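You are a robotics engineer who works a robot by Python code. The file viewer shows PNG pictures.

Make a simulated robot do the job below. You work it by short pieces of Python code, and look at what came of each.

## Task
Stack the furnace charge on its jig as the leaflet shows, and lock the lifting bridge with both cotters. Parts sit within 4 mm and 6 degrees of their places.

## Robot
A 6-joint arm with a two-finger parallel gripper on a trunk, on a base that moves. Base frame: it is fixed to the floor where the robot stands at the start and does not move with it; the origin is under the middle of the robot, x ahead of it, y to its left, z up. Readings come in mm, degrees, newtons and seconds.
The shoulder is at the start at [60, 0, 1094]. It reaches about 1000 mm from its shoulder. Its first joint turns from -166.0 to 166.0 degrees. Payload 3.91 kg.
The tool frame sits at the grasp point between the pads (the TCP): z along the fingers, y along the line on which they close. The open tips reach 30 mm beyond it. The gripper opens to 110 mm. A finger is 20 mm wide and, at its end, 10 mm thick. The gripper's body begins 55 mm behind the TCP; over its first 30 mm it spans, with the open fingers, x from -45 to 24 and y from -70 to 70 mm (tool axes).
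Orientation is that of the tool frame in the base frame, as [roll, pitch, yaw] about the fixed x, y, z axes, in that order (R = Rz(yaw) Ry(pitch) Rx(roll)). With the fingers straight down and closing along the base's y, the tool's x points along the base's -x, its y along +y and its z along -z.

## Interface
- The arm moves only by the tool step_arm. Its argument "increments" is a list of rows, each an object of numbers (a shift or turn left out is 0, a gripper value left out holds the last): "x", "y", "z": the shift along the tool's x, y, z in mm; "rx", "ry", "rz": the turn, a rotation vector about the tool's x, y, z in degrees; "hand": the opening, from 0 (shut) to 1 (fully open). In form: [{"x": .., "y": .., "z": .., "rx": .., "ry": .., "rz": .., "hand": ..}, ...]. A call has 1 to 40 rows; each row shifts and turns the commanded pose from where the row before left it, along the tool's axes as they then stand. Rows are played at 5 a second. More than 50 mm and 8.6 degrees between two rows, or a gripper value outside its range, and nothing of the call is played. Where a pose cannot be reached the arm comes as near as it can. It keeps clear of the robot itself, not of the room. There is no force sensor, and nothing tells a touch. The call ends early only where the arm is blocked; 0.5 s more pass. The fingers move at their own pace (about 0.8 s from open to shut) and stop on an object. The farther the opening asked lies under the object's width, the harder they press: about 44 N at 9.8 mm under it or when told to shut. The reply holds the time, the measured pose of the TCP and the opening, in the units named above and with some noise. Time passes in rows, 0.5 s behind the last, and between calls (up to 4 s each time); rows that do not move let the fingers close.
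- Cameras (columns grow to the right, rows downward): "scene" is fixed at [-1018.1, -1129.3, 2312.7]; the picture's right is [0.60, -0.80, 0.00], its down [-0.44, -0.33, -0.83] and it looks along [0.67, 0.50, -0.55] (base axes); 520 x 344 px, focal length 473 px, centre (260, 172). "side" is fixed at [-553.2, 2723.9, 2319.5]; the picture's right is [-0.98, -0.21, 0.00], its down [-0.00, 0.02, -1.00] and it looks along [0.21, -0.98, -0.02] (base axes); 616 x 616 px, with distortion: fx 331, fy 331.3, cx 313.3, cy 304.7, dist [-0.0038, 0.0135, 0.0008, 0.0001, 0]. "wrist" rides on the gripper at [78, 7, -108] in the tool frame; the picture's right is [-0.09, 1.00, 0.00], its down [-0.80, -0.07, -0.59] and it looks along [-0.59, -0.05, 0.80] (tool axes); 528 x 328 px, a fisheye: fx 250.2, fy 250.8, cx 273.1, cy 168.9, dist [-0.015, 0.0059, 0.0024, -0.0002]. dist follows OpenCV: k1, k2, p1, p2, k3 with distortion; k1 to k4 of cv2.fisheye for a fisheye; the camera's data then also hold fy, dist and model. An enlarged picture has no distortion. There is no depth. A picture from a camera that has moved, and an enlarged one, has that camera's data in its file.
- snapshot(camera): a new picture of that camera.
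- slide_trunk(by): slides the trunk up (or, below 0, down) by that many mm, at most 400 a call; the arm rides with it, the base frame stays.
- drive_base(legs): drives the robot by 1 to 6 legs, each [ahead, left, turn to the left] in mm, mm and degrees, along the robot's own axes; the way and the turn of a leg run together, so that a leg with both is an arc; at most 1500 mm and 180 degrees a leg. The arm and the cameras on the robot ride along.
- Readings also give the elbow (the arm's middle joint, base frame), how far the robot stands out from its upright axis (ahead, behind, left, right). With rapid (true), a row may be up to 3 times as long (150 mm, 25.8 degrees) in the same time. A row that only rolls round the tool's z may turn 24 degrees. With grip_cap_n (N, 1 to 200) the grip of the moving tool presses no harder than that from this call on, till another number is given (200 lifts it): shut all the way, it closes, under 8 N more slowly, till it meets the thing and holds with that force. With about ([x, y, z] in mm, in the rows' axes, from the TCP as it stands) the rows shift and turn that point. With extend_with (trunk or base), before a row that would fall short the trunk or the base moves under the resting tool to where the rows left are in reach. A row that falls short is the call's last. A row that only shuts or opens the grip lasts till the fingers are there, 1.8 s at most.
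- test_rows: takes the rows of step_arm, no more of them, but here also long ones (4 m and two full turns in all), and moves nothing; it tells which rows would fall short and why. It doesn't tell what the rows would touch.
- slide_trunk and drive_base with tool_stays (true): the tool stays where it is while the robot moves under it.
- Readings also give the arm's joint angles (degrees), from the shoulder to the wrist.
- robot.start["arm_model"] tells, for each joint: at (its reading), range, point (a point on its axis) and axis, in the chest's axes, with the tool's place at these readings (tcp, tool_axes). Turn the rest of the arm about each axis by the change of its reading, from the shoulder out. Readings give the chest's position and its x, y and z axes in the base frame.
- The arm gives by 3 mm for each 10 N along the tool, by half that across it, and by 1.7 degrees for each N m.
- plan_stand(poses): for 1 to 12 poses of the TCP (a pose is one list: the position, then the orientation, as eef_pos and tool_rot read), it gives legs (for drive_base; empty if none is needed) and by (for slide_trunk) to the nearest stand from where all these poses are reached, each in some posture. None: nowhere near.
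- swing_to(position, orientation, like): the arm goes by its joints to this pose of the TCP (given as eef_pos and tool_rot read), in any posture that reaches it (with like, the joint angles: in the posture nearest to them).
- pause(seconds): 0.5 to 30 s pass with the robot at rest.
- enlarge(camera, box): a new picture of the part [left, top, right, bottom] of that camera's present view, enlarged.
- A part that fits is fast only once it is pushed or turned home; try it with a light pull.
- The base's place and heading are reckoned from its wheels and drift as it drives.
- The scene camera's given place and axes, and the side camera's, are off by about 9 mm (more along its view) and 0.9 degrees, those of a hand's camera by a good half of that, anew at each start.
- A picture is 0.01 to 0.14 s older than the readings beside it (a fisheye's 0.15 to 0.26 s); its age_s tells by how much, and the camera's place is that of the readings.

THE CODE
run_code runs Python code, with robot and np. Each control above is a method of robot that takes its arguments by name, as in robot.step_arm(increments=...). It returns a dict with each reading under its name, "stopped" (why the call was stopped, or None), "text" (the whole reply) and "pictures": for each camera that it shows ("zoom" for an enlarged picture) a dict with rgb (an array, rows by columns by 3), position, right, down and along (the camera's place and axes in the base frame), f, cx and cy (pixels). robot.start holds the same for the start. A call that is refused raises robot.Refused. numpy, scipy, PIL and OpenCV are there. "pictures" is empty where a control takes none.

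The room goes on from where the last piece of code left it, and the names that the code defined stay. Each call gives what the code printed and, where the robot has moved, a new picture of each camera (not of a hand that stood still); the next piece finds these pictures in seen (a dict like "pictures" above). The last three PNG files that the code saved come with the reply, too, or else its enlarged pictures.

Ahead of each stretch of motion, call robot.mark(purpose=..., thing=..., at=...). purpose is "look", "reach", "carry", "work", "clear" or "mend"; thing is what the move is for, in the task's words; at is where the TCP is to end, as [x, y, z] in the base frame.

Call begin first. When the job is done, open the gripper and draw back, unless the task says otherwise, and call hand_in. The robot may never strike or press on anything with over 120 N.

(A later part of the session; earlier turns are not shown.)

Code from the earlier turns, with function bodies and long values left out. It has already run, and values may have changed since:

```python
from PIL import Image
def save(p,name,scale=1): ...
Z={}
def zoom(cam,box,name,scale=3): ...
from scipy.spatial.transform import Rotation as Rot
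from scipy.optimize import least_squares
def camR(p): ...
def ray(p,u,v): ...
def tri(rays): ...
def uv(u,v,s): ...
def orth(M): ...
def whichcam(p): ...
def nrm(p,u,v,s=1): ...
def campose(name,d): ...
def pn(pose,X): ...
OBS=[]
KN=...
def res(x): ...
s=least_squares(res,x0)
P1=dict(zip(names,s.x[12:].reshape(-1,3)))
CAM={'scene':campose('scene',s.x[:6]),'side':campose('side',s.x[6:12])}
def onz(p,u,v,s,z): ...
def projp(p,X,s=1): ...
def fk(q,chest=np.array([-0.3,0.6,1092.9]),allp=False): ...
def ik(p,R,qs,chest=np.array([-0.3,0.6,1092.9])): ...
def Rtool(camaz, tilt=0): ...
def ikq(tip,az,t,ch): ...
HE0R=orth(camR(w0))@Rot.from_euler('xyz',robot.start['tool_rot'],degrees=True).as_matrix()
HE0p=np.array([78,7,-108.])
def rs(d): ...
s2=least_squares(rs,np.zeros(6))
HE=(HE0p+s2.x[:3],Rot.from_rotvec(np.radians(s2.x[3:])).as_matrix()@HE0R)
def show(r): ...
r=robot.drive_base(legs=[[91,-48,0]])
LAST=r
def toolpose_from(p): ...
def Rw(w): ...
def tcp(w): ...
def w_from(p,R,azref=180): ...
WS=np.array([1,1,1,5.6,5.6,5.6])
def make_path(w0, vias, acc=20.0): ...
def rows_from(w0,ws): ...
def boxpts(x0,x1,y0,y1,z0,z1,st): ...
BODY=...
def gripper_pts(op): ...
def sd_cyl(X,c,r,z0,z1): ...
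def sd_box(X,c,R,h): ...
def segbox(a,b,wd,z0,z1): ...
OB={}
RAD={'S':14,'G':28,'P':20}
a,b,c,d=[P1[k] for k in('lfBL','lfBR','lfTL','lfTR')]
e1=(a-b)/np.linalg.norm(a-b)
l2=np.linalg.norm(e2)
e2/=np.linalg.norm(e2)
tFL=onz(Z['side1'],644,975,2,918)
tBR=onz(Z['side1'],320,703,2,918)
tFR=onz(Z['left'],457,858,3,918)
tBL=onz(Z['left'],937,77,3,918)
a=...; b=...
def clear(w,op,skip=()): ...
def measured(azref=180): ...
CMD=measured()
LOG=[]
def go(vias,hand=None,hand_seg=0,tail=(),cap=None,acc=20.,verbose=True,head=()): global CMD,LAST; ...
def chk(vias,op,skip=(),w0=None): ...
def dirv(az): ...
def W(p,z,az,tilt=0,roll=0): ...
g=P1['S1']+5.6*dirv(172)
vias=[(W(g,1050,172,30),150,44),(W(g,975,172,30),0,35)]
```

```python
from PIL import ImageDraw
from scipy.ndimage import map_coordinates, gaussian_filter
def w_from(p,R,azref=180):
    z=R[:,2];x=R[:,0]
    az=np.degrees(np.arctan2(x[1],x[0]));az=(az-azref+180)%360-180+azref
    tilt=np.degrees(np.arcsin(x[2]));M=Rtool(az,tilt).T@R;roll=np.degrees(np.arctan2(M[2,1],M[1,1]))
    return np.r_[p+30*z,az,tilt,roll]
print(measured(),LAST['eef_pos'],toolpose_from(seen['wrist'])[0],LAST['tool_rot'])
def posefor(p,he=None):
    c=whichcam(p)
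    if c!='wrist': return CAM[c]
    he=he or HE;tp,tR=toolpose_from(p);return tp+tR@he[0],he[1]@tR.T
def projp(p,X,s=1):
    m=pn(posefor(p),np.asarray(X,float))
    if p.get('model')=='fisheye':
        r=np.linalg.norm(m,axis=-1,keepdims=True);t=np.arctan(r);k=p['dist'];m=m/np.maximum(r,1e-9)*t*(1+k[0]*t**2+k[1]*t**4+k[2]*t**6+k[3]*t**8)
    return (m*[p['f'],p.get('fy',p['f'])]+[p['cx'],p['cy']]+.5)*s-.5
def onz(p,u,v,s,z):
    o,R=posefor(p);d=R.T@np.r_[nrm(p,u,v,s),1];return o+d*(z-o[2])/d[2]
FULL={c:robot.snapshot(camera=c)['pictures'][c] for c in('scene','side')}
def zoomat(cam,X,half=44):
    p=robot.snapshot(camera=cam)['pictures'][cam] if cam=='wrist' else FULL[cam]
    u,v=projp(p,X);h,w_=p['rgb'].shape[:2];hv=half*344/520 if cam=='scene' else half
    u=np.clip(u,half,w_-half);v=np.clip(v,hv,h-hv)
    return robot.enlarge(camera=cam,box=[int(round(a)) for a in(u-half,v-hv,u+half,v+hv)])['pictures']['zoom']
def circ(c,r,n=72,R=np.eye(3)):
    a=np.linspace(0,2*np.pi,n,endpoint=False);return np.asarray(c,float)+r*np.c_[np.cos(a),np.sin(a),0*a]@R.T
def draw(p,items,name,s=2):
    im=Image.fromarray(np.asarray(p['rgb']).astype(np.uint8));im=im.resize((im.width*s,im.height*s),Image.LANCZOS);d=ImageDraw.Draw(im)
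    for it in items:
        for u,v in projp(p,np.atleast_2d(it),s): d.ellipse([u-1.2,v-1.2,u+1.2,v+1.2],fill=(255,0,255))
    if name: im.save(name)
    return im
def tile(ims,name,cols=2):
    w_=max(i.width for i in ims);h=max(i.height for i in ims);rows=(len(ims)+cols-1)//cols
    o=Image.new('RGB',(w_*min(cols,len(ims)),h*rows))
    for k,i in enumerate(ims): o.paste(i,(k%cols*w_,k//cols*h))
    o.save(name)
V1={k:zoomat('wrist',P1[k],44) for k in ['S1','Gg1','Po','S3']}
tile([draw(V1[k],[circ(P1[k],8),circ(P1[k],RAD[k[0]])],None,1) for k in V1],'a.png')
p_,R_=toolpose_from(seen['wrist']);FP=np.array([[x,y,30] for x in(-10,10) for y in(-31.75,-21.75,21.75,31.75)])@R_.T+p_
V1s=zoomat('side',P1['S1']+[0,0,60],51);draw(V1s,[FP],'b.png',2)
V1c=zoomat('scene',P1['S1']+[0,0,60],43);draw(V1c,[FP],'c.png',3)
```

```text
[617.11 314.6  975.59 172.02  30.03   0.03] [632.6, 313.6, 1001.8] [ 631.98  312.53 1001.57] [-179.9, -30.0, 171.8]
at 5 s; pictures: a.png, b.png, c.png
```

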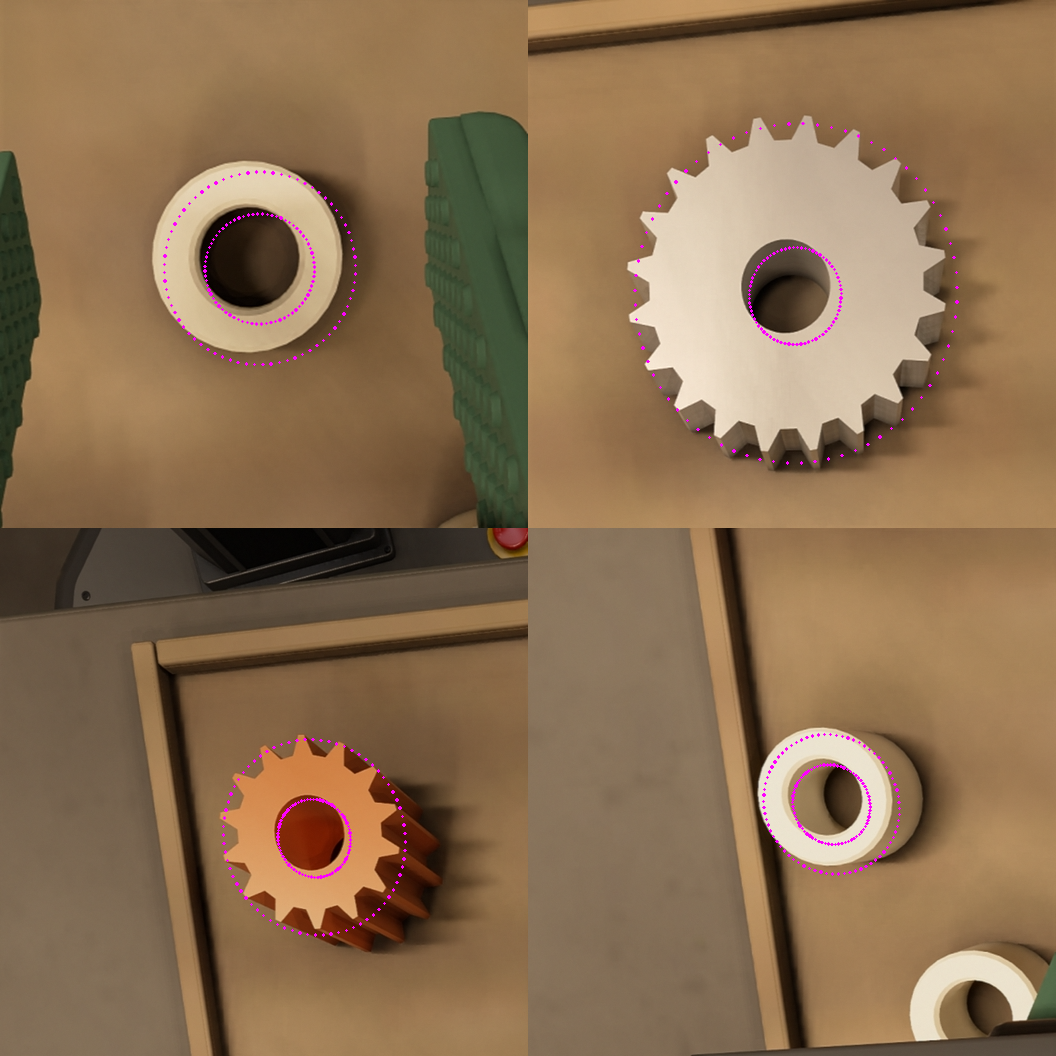

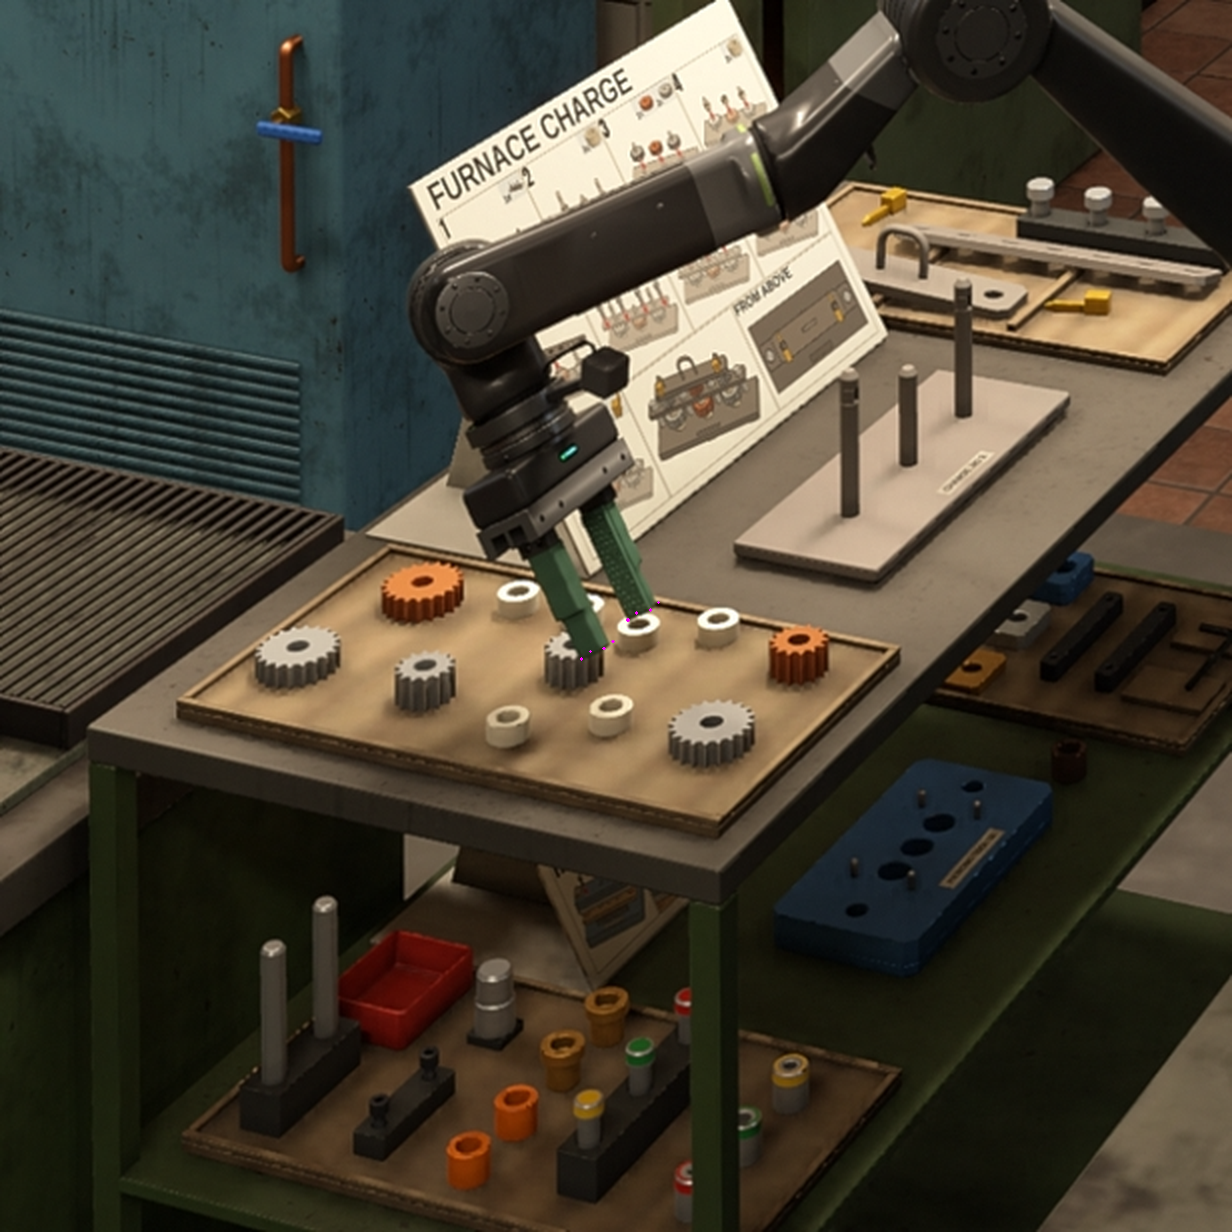

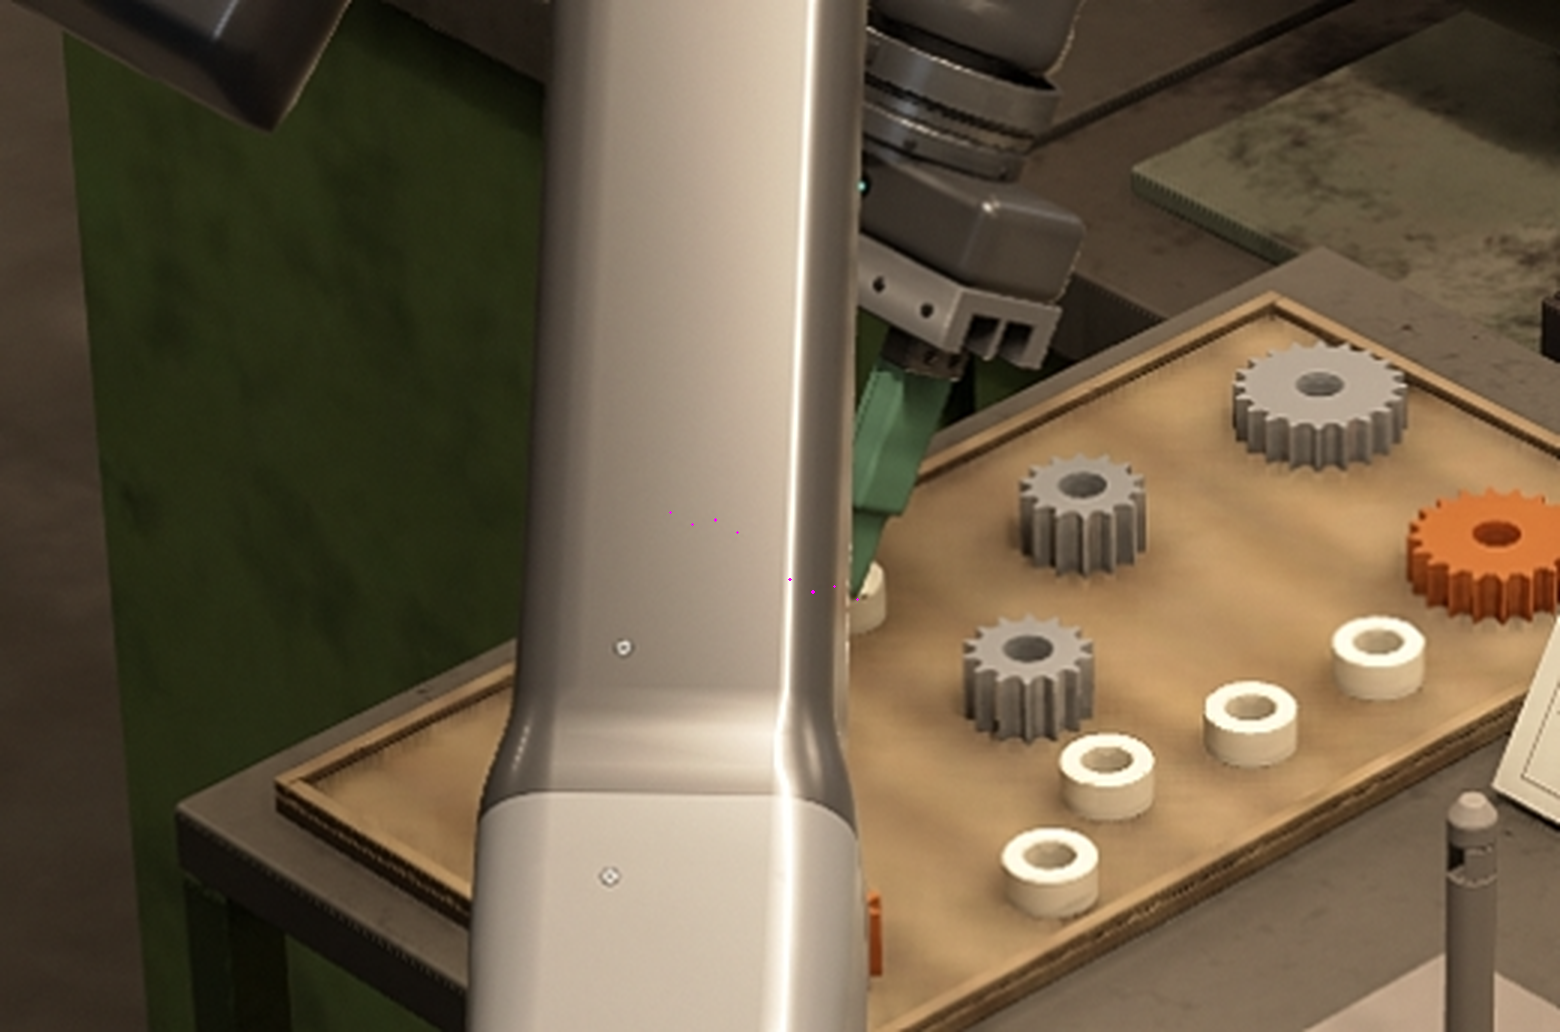

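```python
def fitcirc(p,c,r,dr=3.,iters=3,R=np.eye(3),amask=None,fixr=False,n=90,chan=None,sign=0,sig=1.0):
    img=np.asarray(p['rgb']).astype(float)
    img=np.stack([gaussian_filter(img[...,i],sig) for i in range(3)],-1);c=np.array(c,float)
    a=np.linspace(0,2*np.pi,n,endpoint=False)
    if amask is not None: a=a[amask(np.degrees(a))]
    D=np.c_[np.cos(a),np.sin(a)]
    for it in range(iters):
        rr=r+np.linspace(-dr,dr,61);L=D[:,None,:]*rr[None,:,None];X=c+np.concatenate([L,0*L[...,:1]],-1)@R.T
        q=projp(p,X.reshape(-1,3));pr=np.stack([map_coordinates(img[...,i],[q[:,1],q[:,0]],order=1,mode='nearest') for i in range(3)],-1).reshape(len(a),61,3)
        gv=np.gradient(pr,axis=1)
        if chan is not None: g=gv@np.array(chan,float);g=np.abs(g) if sign==0 else np.maximum(sign*g,0)
        else: g=np.linalg.norm(gv,axis=2) if sign==0 else np.maximum(sign*gv.sum(2),0)
        j=g.argmax(1);E=D*rr[j][:,None];wt=np.sqrt(np.minimum(g.max(1)/(np.median(g.max(1))+1e-9),1))
        f=lambda x:wt*(np.linalg.norm(E-x[:2],axis=1)-(r if fixr else x[2]))
        s=least_squares(f,[0,0,r],loss='cauchy',f_scale=max(dr/12,.08));c=c+R@np.r_[s.x[:2],0];r=r if fixr else s.x[2];dr=max(dr*.5,.7)
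    return c,r,float(np.median(np.abs(s.fun)))
WOBS=[] # (toolpose, name, normalized xy, sigma)
def addw(p,k,X,sg=0.001): WOBS.append((toolpose_from(p),k,pn(posefor(p),X),sg))
ims=[]
for k in V1:
    c0=P1[k]+[-1.5,-1.5,0]
    c,r_,e=fitcirc(V1[k],c0,14 if k[0]=='S' else 7.4,2.5,sign=-1 if k[0]=='S' else 1);print(k,c-P1[k],r_,e);addw(V1[k],k,c);ims.append(draw(V1[k],[circ(c,r_)],None,1))
tile(ims,'a.png')
c,r_,e=fitcirc(V1['S1'],P1['S1']+[-1.5,-1.8,-1],7.2,1.5,sign=1);print('bore',c,r_,e)
V1j=zoomat('wrist',[570,50,920],60);draw(V1j,[P1['cFL'],P1['cBL'],circ([*P1['tL'][:2],919.5],7)],'b.png',2)
V1f=robot.enlarge(camera='wrist',box=[215,90,335,190])['pictures']['zoom'];draw(V1f,[FP],'c.png',2)
```

```text
S1 [-2.14 -1.5   0.  ] 13.870360259481865 0.02100247514080724
Gg1 [-2.06 -1.31  0.  ] 7.708963949523402 0.022461408121946094
Po [-1.46 -0.81  0.  ] 7.667573365566143 0.025574643793267793
S3 [-1.88 -0.97  0.  ] 13.840053236418658 0.024184730562710564
bore [621.85 314.78 924.38] 7.33408368150297 0.02285148362866493
at 5 s; pictures: a.png, b.png, c.png
```

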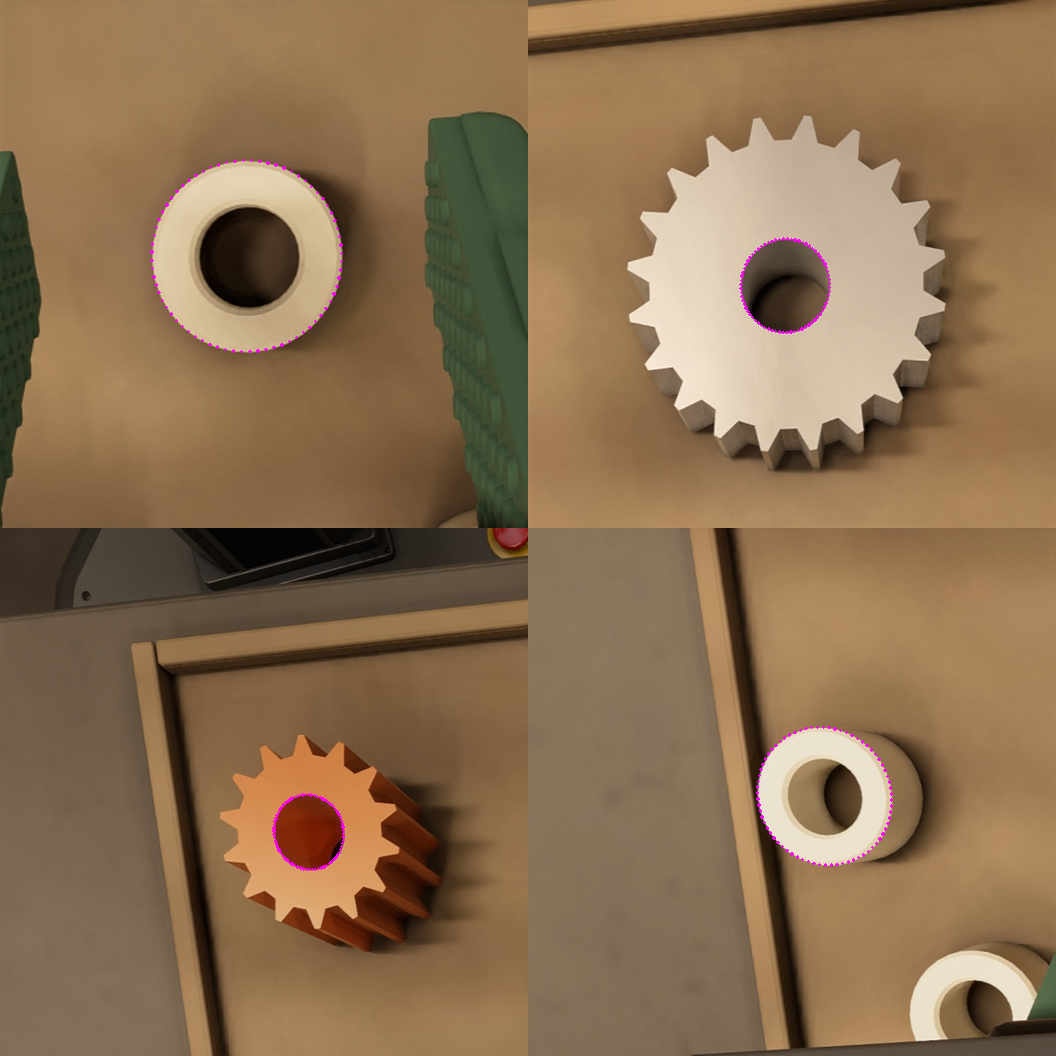

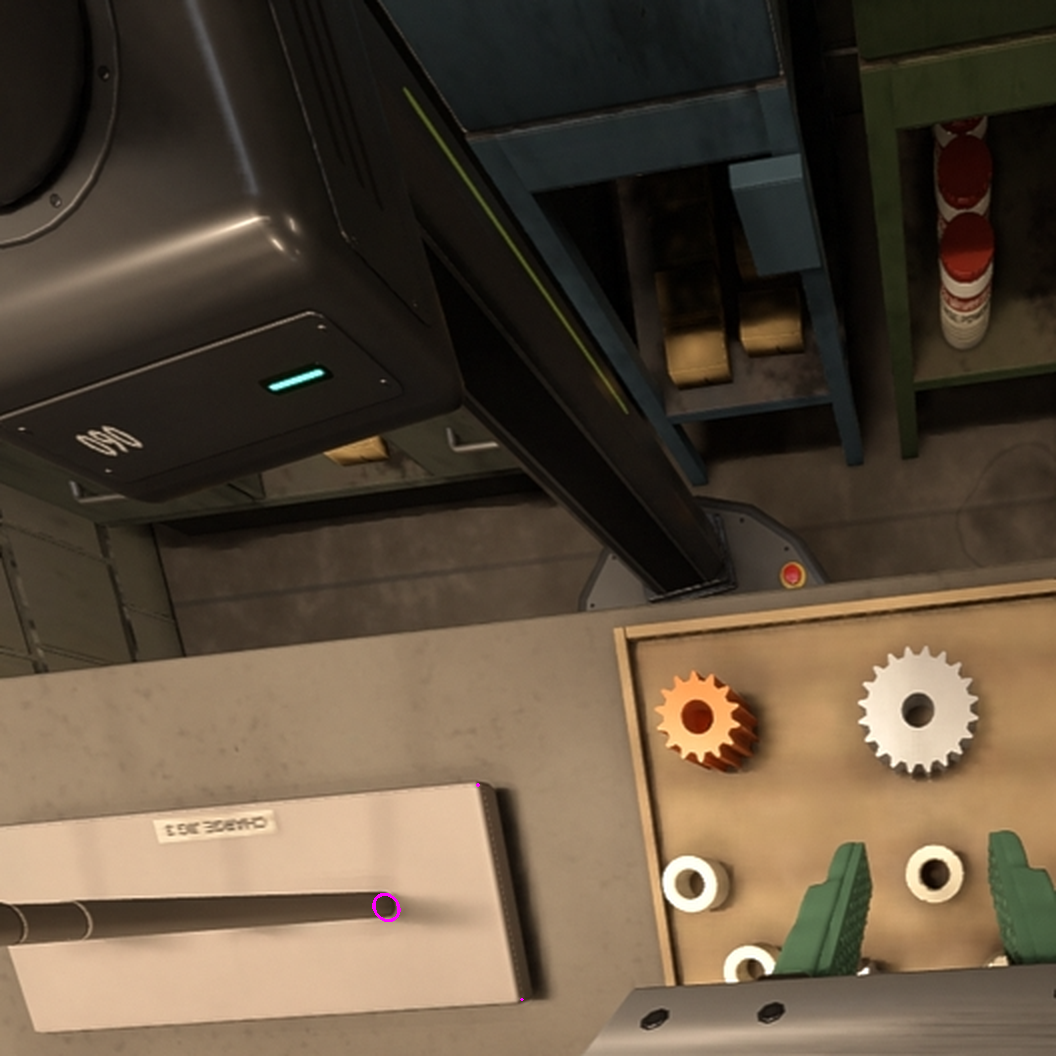

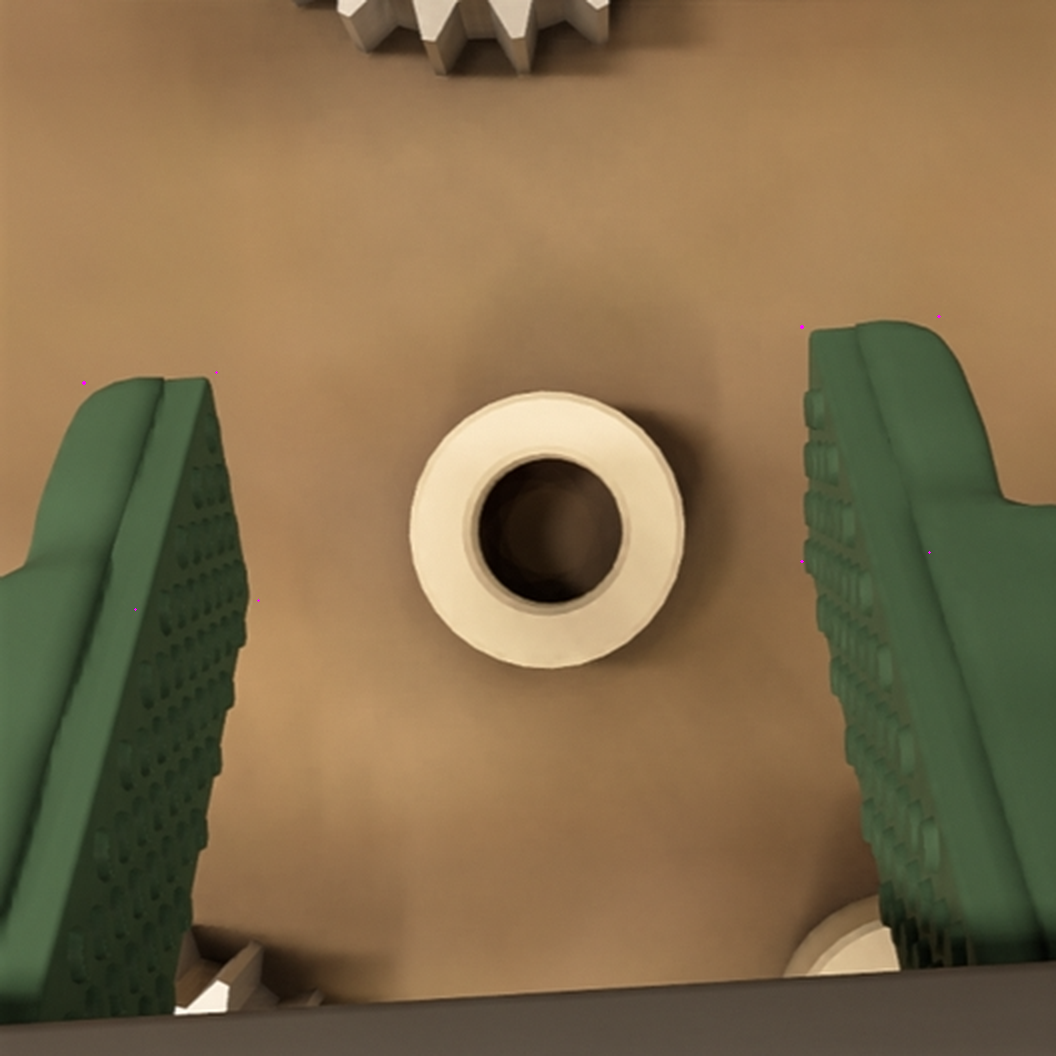

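```python
FOBS2=[(10,-1,109.9,nrm(Z['wl'],860,330,2)),(-10,-1,109.9,nrm(Z['wl'],932,562,2)),(10,1,109.9,nrm(Z['wr'],198,266,2)),(-10,1,109.9,nrm(Z['wr'],163,510,2)),
       (10,-1,43.8,nrm(V1f,208,377,2)),(10,1,43.8,nrm(V1f,811,331,2))]
KN2=[]
GROUPS=[['S1','S2','S3','S4','S5','S6'],['Gg1','Gg2','Go'],['Po','Pg1','Pg2'],['tL','tR'],['pin1','pin2','pin3'],['lfTL','lfTR'],['cFL','cFR','cBL']]
# refine scene observations of the ring tops by edge fits
for k in ['S1','S2','S3','S4','S5','S6','Gg1','Gg2','Go','Po','Pg1','Pg2']:
    c,r_,e=fitcirc(Z['left'],P1[k],7.7,2.5,sign=1,sig=.7);print(k,c-P1[k],round(r_,2),round(e,2))
    OBS[[i for i,o in enumerate(OBS) if o[0]=='scene' and o[1]==k][0]]=('scene',k,pn(CAM['scene'],c),.3/2824)
XBA=np.r_[s.x[:12],s2.x,0.6,0,0]
def BA(verbose=True):
    global XBA,P1,CAM,HE
    names=list(P1)
    def res(x):
        C={'scene':campose('scene',x[:6]),'side':campose('side',x[6:12])};he=(HE0p+x[12:15],Rot.from_rotvec(np.radians(x[15:18])).as_matrix()@HE0R);P=dict(zip(names,x[21:].reshape(-1,3)))
        r=[x[:3]/9,x[3:6]/.7,x[6:9]/9,x[9:12]/.7,x[12:15]/5,x[15:18]/.5,[(x[18]-.6)/.3],x[19:21]/3]
        for c,k,m,sg in OBS: r.append((pn(C[c],P[k])-m)/sg)
        for c,X,m,sg in KN: r.append((pn(C[c],np.array(X)+[x[19],x[20],0])-m)/sg)
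        for c,X,m,sg in KN2: r.append((pn(C[c],np.array(X))-m)/sg)
        for a,sgn,op,m in FOBS2: r.append((pn(he,np.array([a*.985,sgn*(op/2+x[18]),30]))-m)/.002)
        for (tp,tR),k,m,sg in WOBS: r.append((pn((tp+tR@he[0],he[1]@tR.T),P[k])-m)/sg)
        for g in GROUPS:
            z=np.array([P[k][2] for k in g]);r.append((z-z.mean())/.15)
        r.append(((P['tL']+P['tR'])/2-P['tM'])[:2]/.1)
        return np.concatenate(r)
    sol=least_squares(res,np.r_[XBA,np.array([P1[k] for k in names]).ravel()],loss='soft_l1',f_scale=2.);x=sol.x;XBA=x[:21]
    P1=dict(zip(names,x[21:].reshape(-1,3)));CAM={'scene':campose('scene',x[:6]),'side':campose('side',x[6:12])};HE=(HE0p+x[12:15],Rot.from_rotvec(np.radians(x[15:18])).as_matrix()@HE0R)
    cov=np.linalg.inv(sol.jac.T@sol.jac);sd=np.sqrt(np.diag(cov))
    if verbose:
        print('cost',sol.cost,len(sol.fun),'HE',x[12:18],'sd',sd[12:18],x[18:21])
        for i,k in enumerate(names):
            if k in('S1','Gg1','Po','Gg2','tL','tM','tR','pin1','cFL'): print(k,P1[k],sd[21+3*i:24+3*i])
BA()
for (tp,tR),k,m,sg in WOBS: print(k,(pn((tp+tR@HE[0],HE[1]@tR.T),P1[k])-m)*200)
ims=[]
for k,h in (('S3',14),('Gg1',16),('Po',22)):
    ims.append(draw(V1[k],[circ(P1[k]-[0,0,h],{'S':14,'G':7.6,'P':20}[k[0]])],None,2))
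tile(ims,'a.png')
its=[circ(P1[k]-[0,0,{'S':14,'G':16,'P':22}[k[0]]],RAD[k[0]],36) for k in ['S1','S2','S3','S4','S5','S6','Gg1','Gg2','Go','Po','Pg1','Pg2']]
draw(Z['left'],its,'b.png',3)
```

```text
S1 [-0.56 -0.39  0.  ] 7.43 0.27
S2 [-0.5  -0.03  0.  ] 7.3 0.22
S3 [-0.42 -0.37  0.  ] 7.37 0.22
S4 [-0.55 -0.31  0.  ] 7.15 0.28
S5 [-0.11 -0.06  0.  ] 7.42 0.2
S6 [-0.26 -0.22  0.  ] 7.43 0.25
Gg1 [-0.05  0.2   0.  ] 7.49 0.23
Gg2 [-0.02  0.12  0.  ] 7.38 0.3
Go [-0.18 -0.2   0.  ] 7.62 0.29
Po [-0.05  0.4   0.  ] 7.55 0.22
Pg1 [ 0.03 -0.32  0.  ] 7.51 0.27
Pg2 [-0.28 -0.13  0.  ] 7.41 0.35
cost 9.89004165075583 185 HE [-0.83 -0.8  -5.82  0.4  -0.09  0.21] sd [1.17 1.04 0.88 0.44 0.34 0.14] [ 0.65 -1.24 -1.25]
Gg1 [546.76 322.77 928.71] [0.58 0.36 1.01]
Po [528.63 223.03 934.66] [0.66 0.54 0.97]
S1 [621.84 314.5  926.08] [0.47 0.34 1.01]
Gg2 [861.71 293.25 928.72] [0.99 0.91 1.04]
tL [ 575.36   22.67 1026.63] [0.99 1.1  1.02]
tM [563.69 -61.09 993.13] [1.04 1.24 1.11]
tR [ 552.04 -144.82 1026.61] [1.27 1.51 1.03]
cFL [525.83  92.34 918.44] [2.07 2.06 1.57]
pin1 [ 611.87 -485.79  961.96] [2.03 2.27 1.48]
S1 [ 0.01 -0.01]
Gg1 [-0.02  0.06]
Po [ 0.02 -0.04]
S3 [-0.01 -0.01]
at 5 s; pictures: b.png
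```

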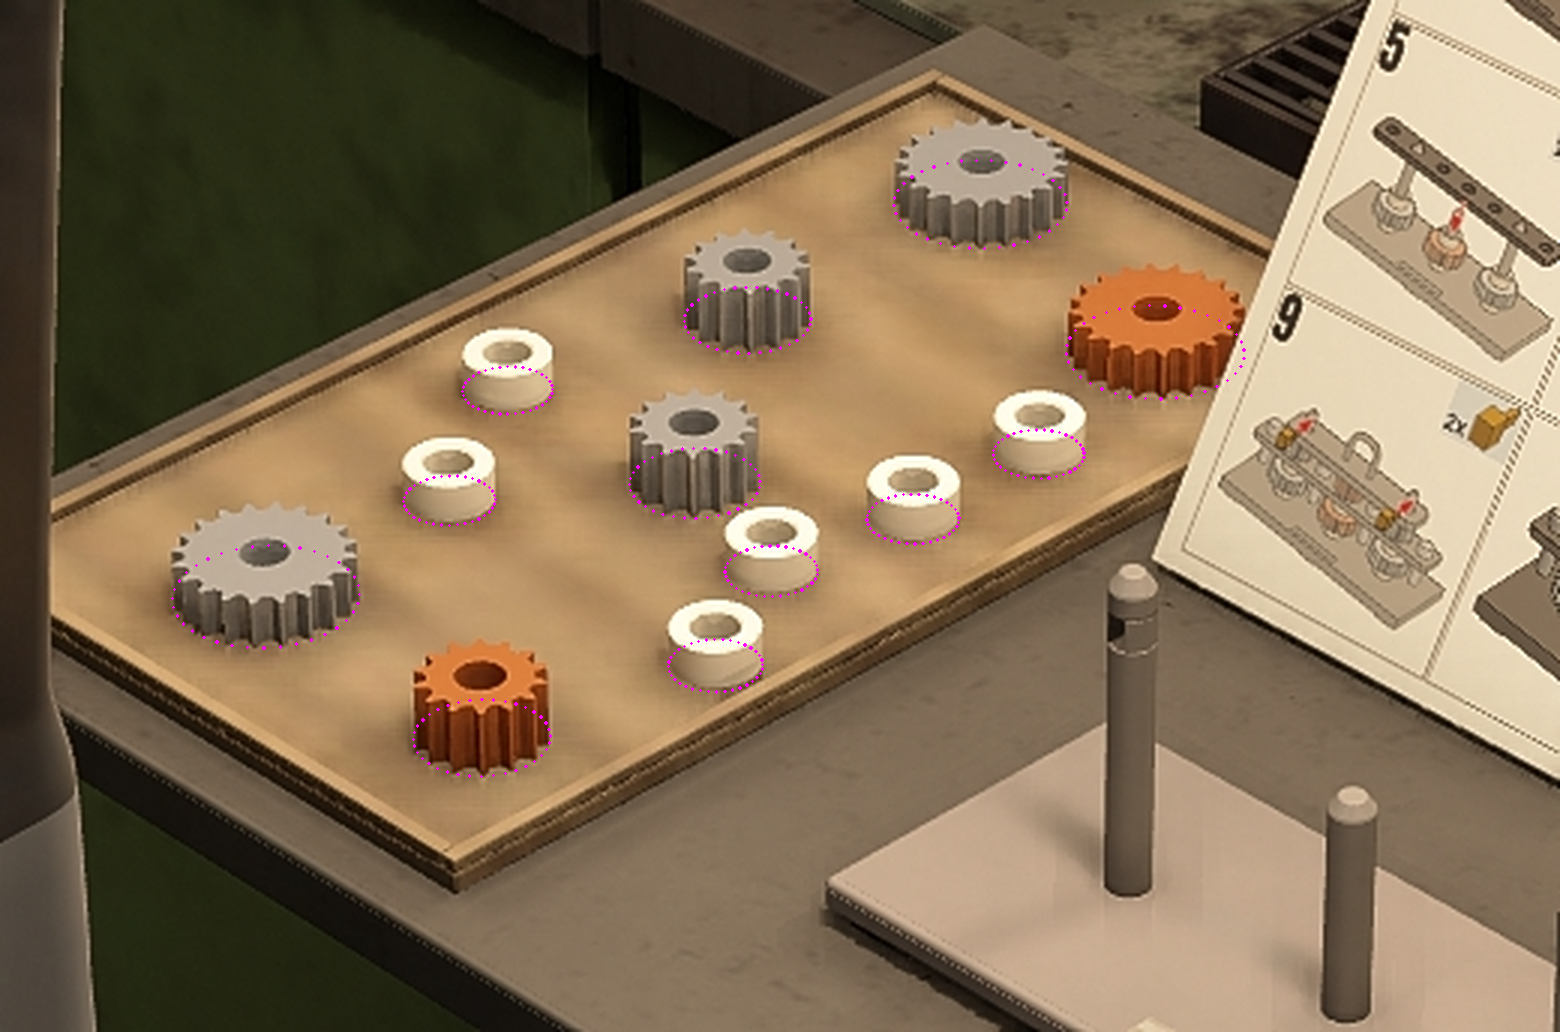

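```python
FLOOR=912.8
def sync():
    global CMD
    CMD=measured(CMD[3]);return CMD
def upd():
    for k in OB:
        if k in P1 and OB[k][0]=='cyl': OB[k]=('cyl',P1[k],OB[k][2],910,P1[k][2])
upd()
for i in range(4): OB['rim%d'%i][1][:]+=[0,0,-1]
sync()
g=P1['S1']+5.6*dirv(172)
m=go([(W(g,FLOOR+7.3,172,30),0,22)])
print(m[:2]-g[:2])
v=zoomat('wrist',P1['S1'],60);c,r_,e=fitcirc(v,P1['S1'],14,2,sign=-1);print(c-P1['S1'],r_,e);addw(v,'S1',c);draw(v,[circ(c,r_)],'a.png',2)
vs=zoomat('side',P1['S1']+[0,0,20],51);save(vs,'b.png',2)
for k in('Gg1','Po','S3'):
    vv=zoomat('wrist',P1[k],44);c,r_,e=fitcirc(vv,P1[k],14 if k[0]=='S' else 7.6,2,sign=-1 if k[0]=='S' else 1);print(k,c-P1[k],r_,e);V1[k+'b']=vv
tile([draw(V1[k+'b'],[circ(P1[k],14 if k[0]=='S' else 7.6)],None,1) for k in('Gg1','Po','S3')],'c.png',3)
```

```text
4 rows; t 6.5 cmd [616.3  315.28 920.1  172.    30.     0.  ] err [ 1.89  1.4   2.3   0.02 -0.04  0.07] grip 43.5 q [-36.1, 64.4, 0.0, 46.7, 20.3, 91.2, 40.5] chest z 1093.8
[1.89 1.4 ]
[1.08 0.62 0.  ] 13.986659494075642 0.01993926683765926
Gg1 [0.78 0.68 0.  ] 7.74942328147389 0.019005253383602913
Po [0.89 0.41 0.  ] 7.716850518032995 0.023656151937824
S3 [1.02 0.25 0.  ] 13.954467071783235 0.03257818657231226
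at 6 s; pictures: scene, wrist, side, a.png, b.png, c.png
```

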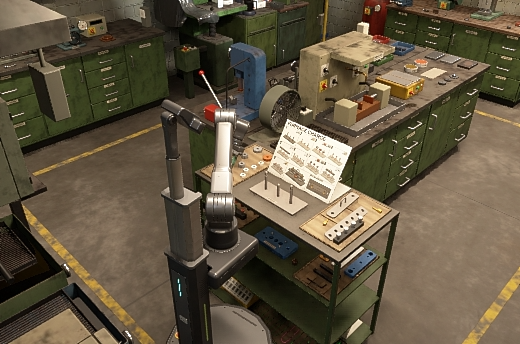

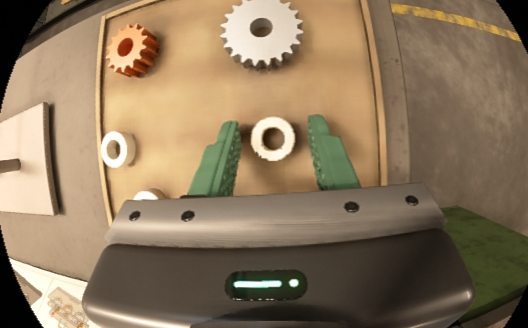

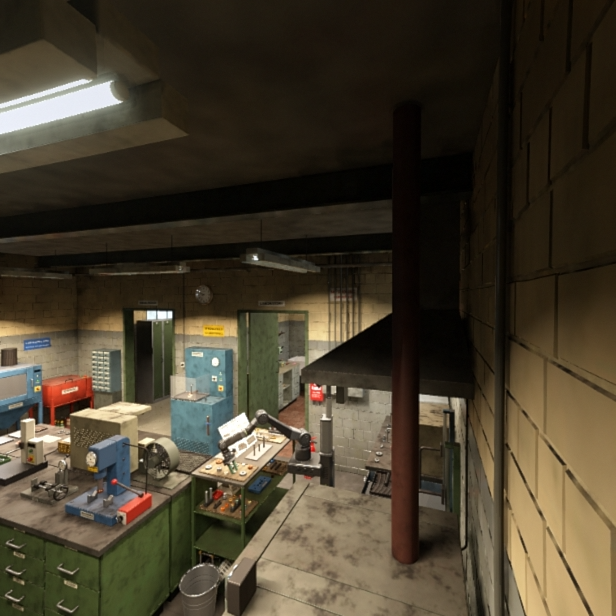

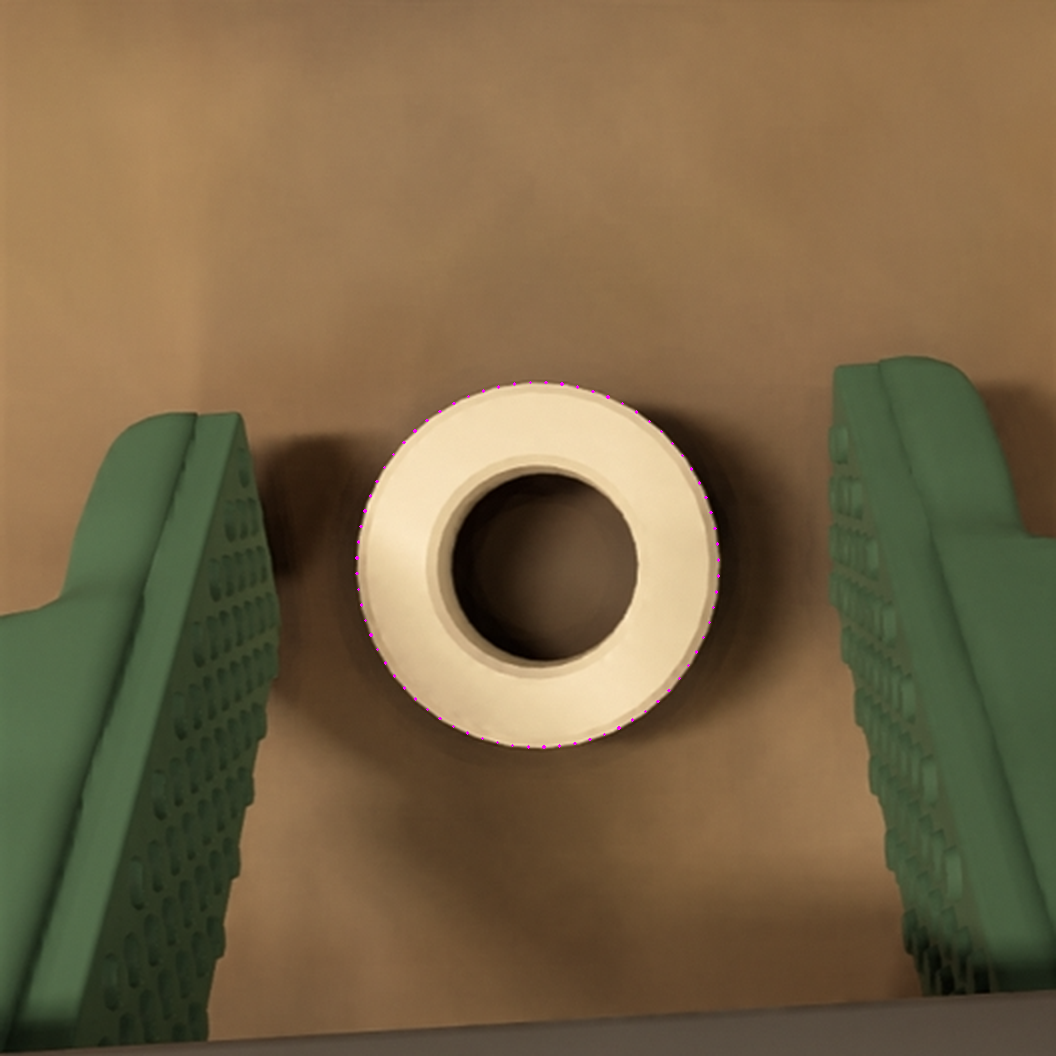

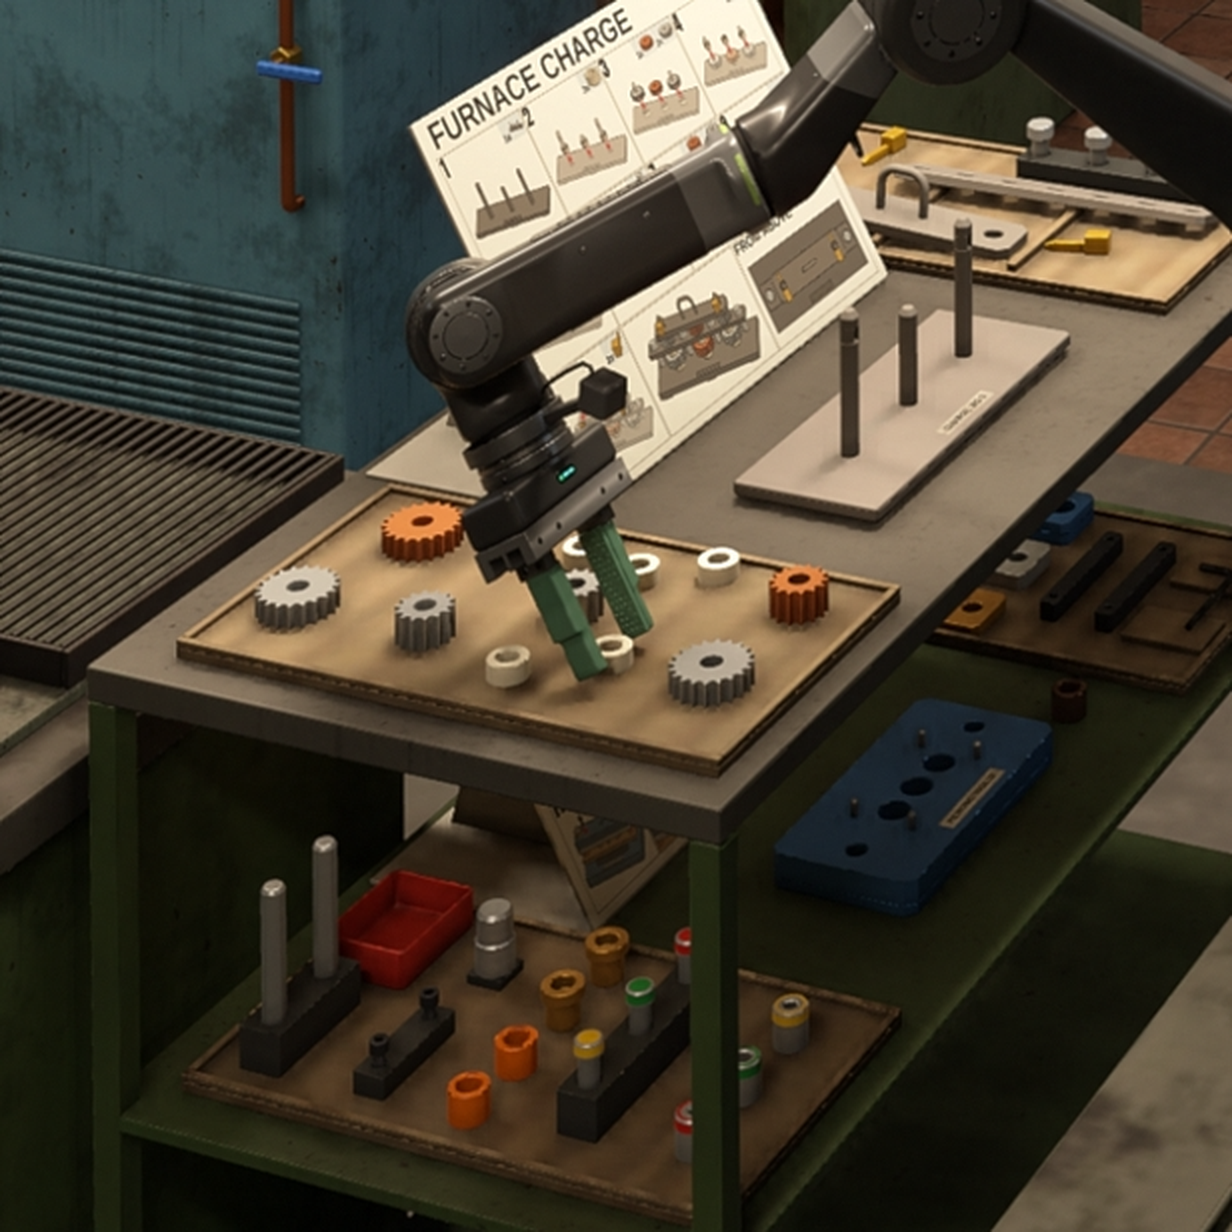

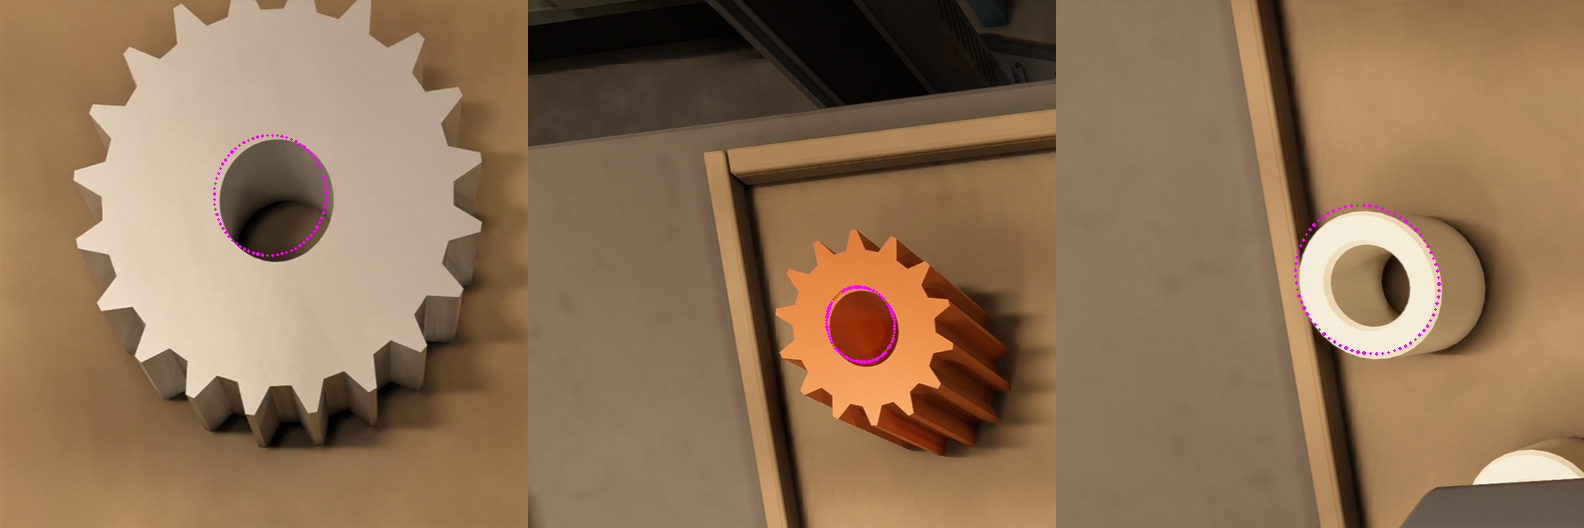

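```python
print(measured(),LAST['eef_pos'],toolpose_from(seen['wrist'])[0],seen['wrist']['age_s'],fk(np.array(LAST['joint angles']),np.array(LAST['chest position']))[0],tcp(CMD)[0])
v2=zoomat('wrist',P1['S1'],60);print(v2['position'],v['position'],v2['age_s'],v['age_s'],v2['f'],v['f'],v2['cx'],v['cx'])
c,r_,e=fitcirc(v2,P1['S1'],14,2,sign=-1);print(c-P1['S1'],r_,e)
print(LAST['text'])
```

```text
[618.19 316.68 922.4  172.02  29.96   0.07] [633.8, 315.4, 948.1] [633.03 314.64 948.39] 0.165 [634.66 313.68 949.71] [631.15 313.2  946.08]
[ 620.5  323.6 1080.9] [ 620.5  323.6 1080.9] 0.165 0.165 1025.7 1025.7 268.9 268.9
[1.07 0.62 0.  ] 13.986920016959637 0.019783506496254155
clock: 6.5
eef_pos: [633.8, 315.4, 948.1]
tool_rot: [-179.9, -30.0, 171.8]
grip_width: 43.5
joint angles: [-36.1, 64.4, 0.0, 46.7, 20.3, 91.2, 40.5]
elbow: [448.3, 165.0, 1323.4]
joints allow a turn about the tool's z of: [130.0, -210.0]
trunk travel left (down, up): [-509.0, 31.0]
robot x, y, heading: [91.1, -48.5, -0.0]
stands out: [705.0, 280.0, 455.0, 280.0]
chest position: [93.3, -48.9, 1093.8]
chest axes: [[1.0, 0.0, -0.0016], [0.0, 1.0, -0.0014], [0.0016, 0.0014, 1.0]]
at 6 s; pictures: 060_zoom.png
```

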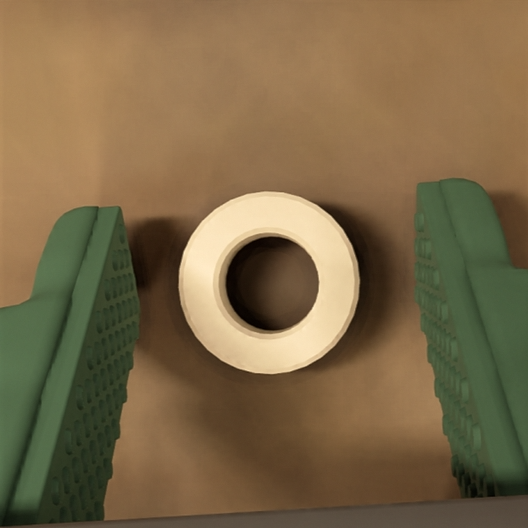

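```python
sync()
g=c+5.6*dirv(172)
m=go([(W(g,FLOOR+7.3,172,30),0,10)],tail=[{'hand':0},{}],cap=20)
v=zoomat('wrist',P1['S1'],60);c,r_,e=fitcirc(v,P1['S1'],7.4,2,sign=1);print(c-P1['S1'],r_,e)
c,r_,e=fitcirc(v,c,14,1,sign=-1);print(c-P1['S1'],r_,e)
draw(v,[circ(c,r_)],'a.png',2)
for k in('Gg1','Po','S3'):
    vv=zoomat('wrist',P1[k],44);c2,r_,e=fitcirc(vv,P1[k],14 if k[0]=='S' else 7.6,2,sign=-1 if k[0]=='S' else 1);print(k,c2-P1[k],r_,e);V1[k+'c']=vv
print(LAST['eef_pos'],toolpose_from(v)[0])
```

```text
3 rows; t 8.2 cmd [617.37 315.9  920.1  172.    30.     0.  ] err [-0.77 -0.92 -0.99 -0.17 -0.04  0.24] grip 27.2 q [-36.1, 64.4, 0.0, 47.2, 20.3, 90.8, 40.4] chest z 1093.8
[0.5 0.1 0. ] 7.193276623066709 0.02352441227114998
[ 0.45 -0.38  0.  ] 13.918531052281624 0.023530789827464066
Gg1 [ 0.32 -0.05  0.  ] 7.726373361653933 0.017352968367149252
Po [ 0.19 -0.01  0.  ] 7.704428868708602 0.026583955643104094
S3 [ 0.02 -0.2   0.  ] 13.915672369779786 0.02658501653068466
[633.7, 314.0, 944.1] [631.45 312.98 945.1 ]
at 8 s; pictures: scene, wrist, side, a.png
```

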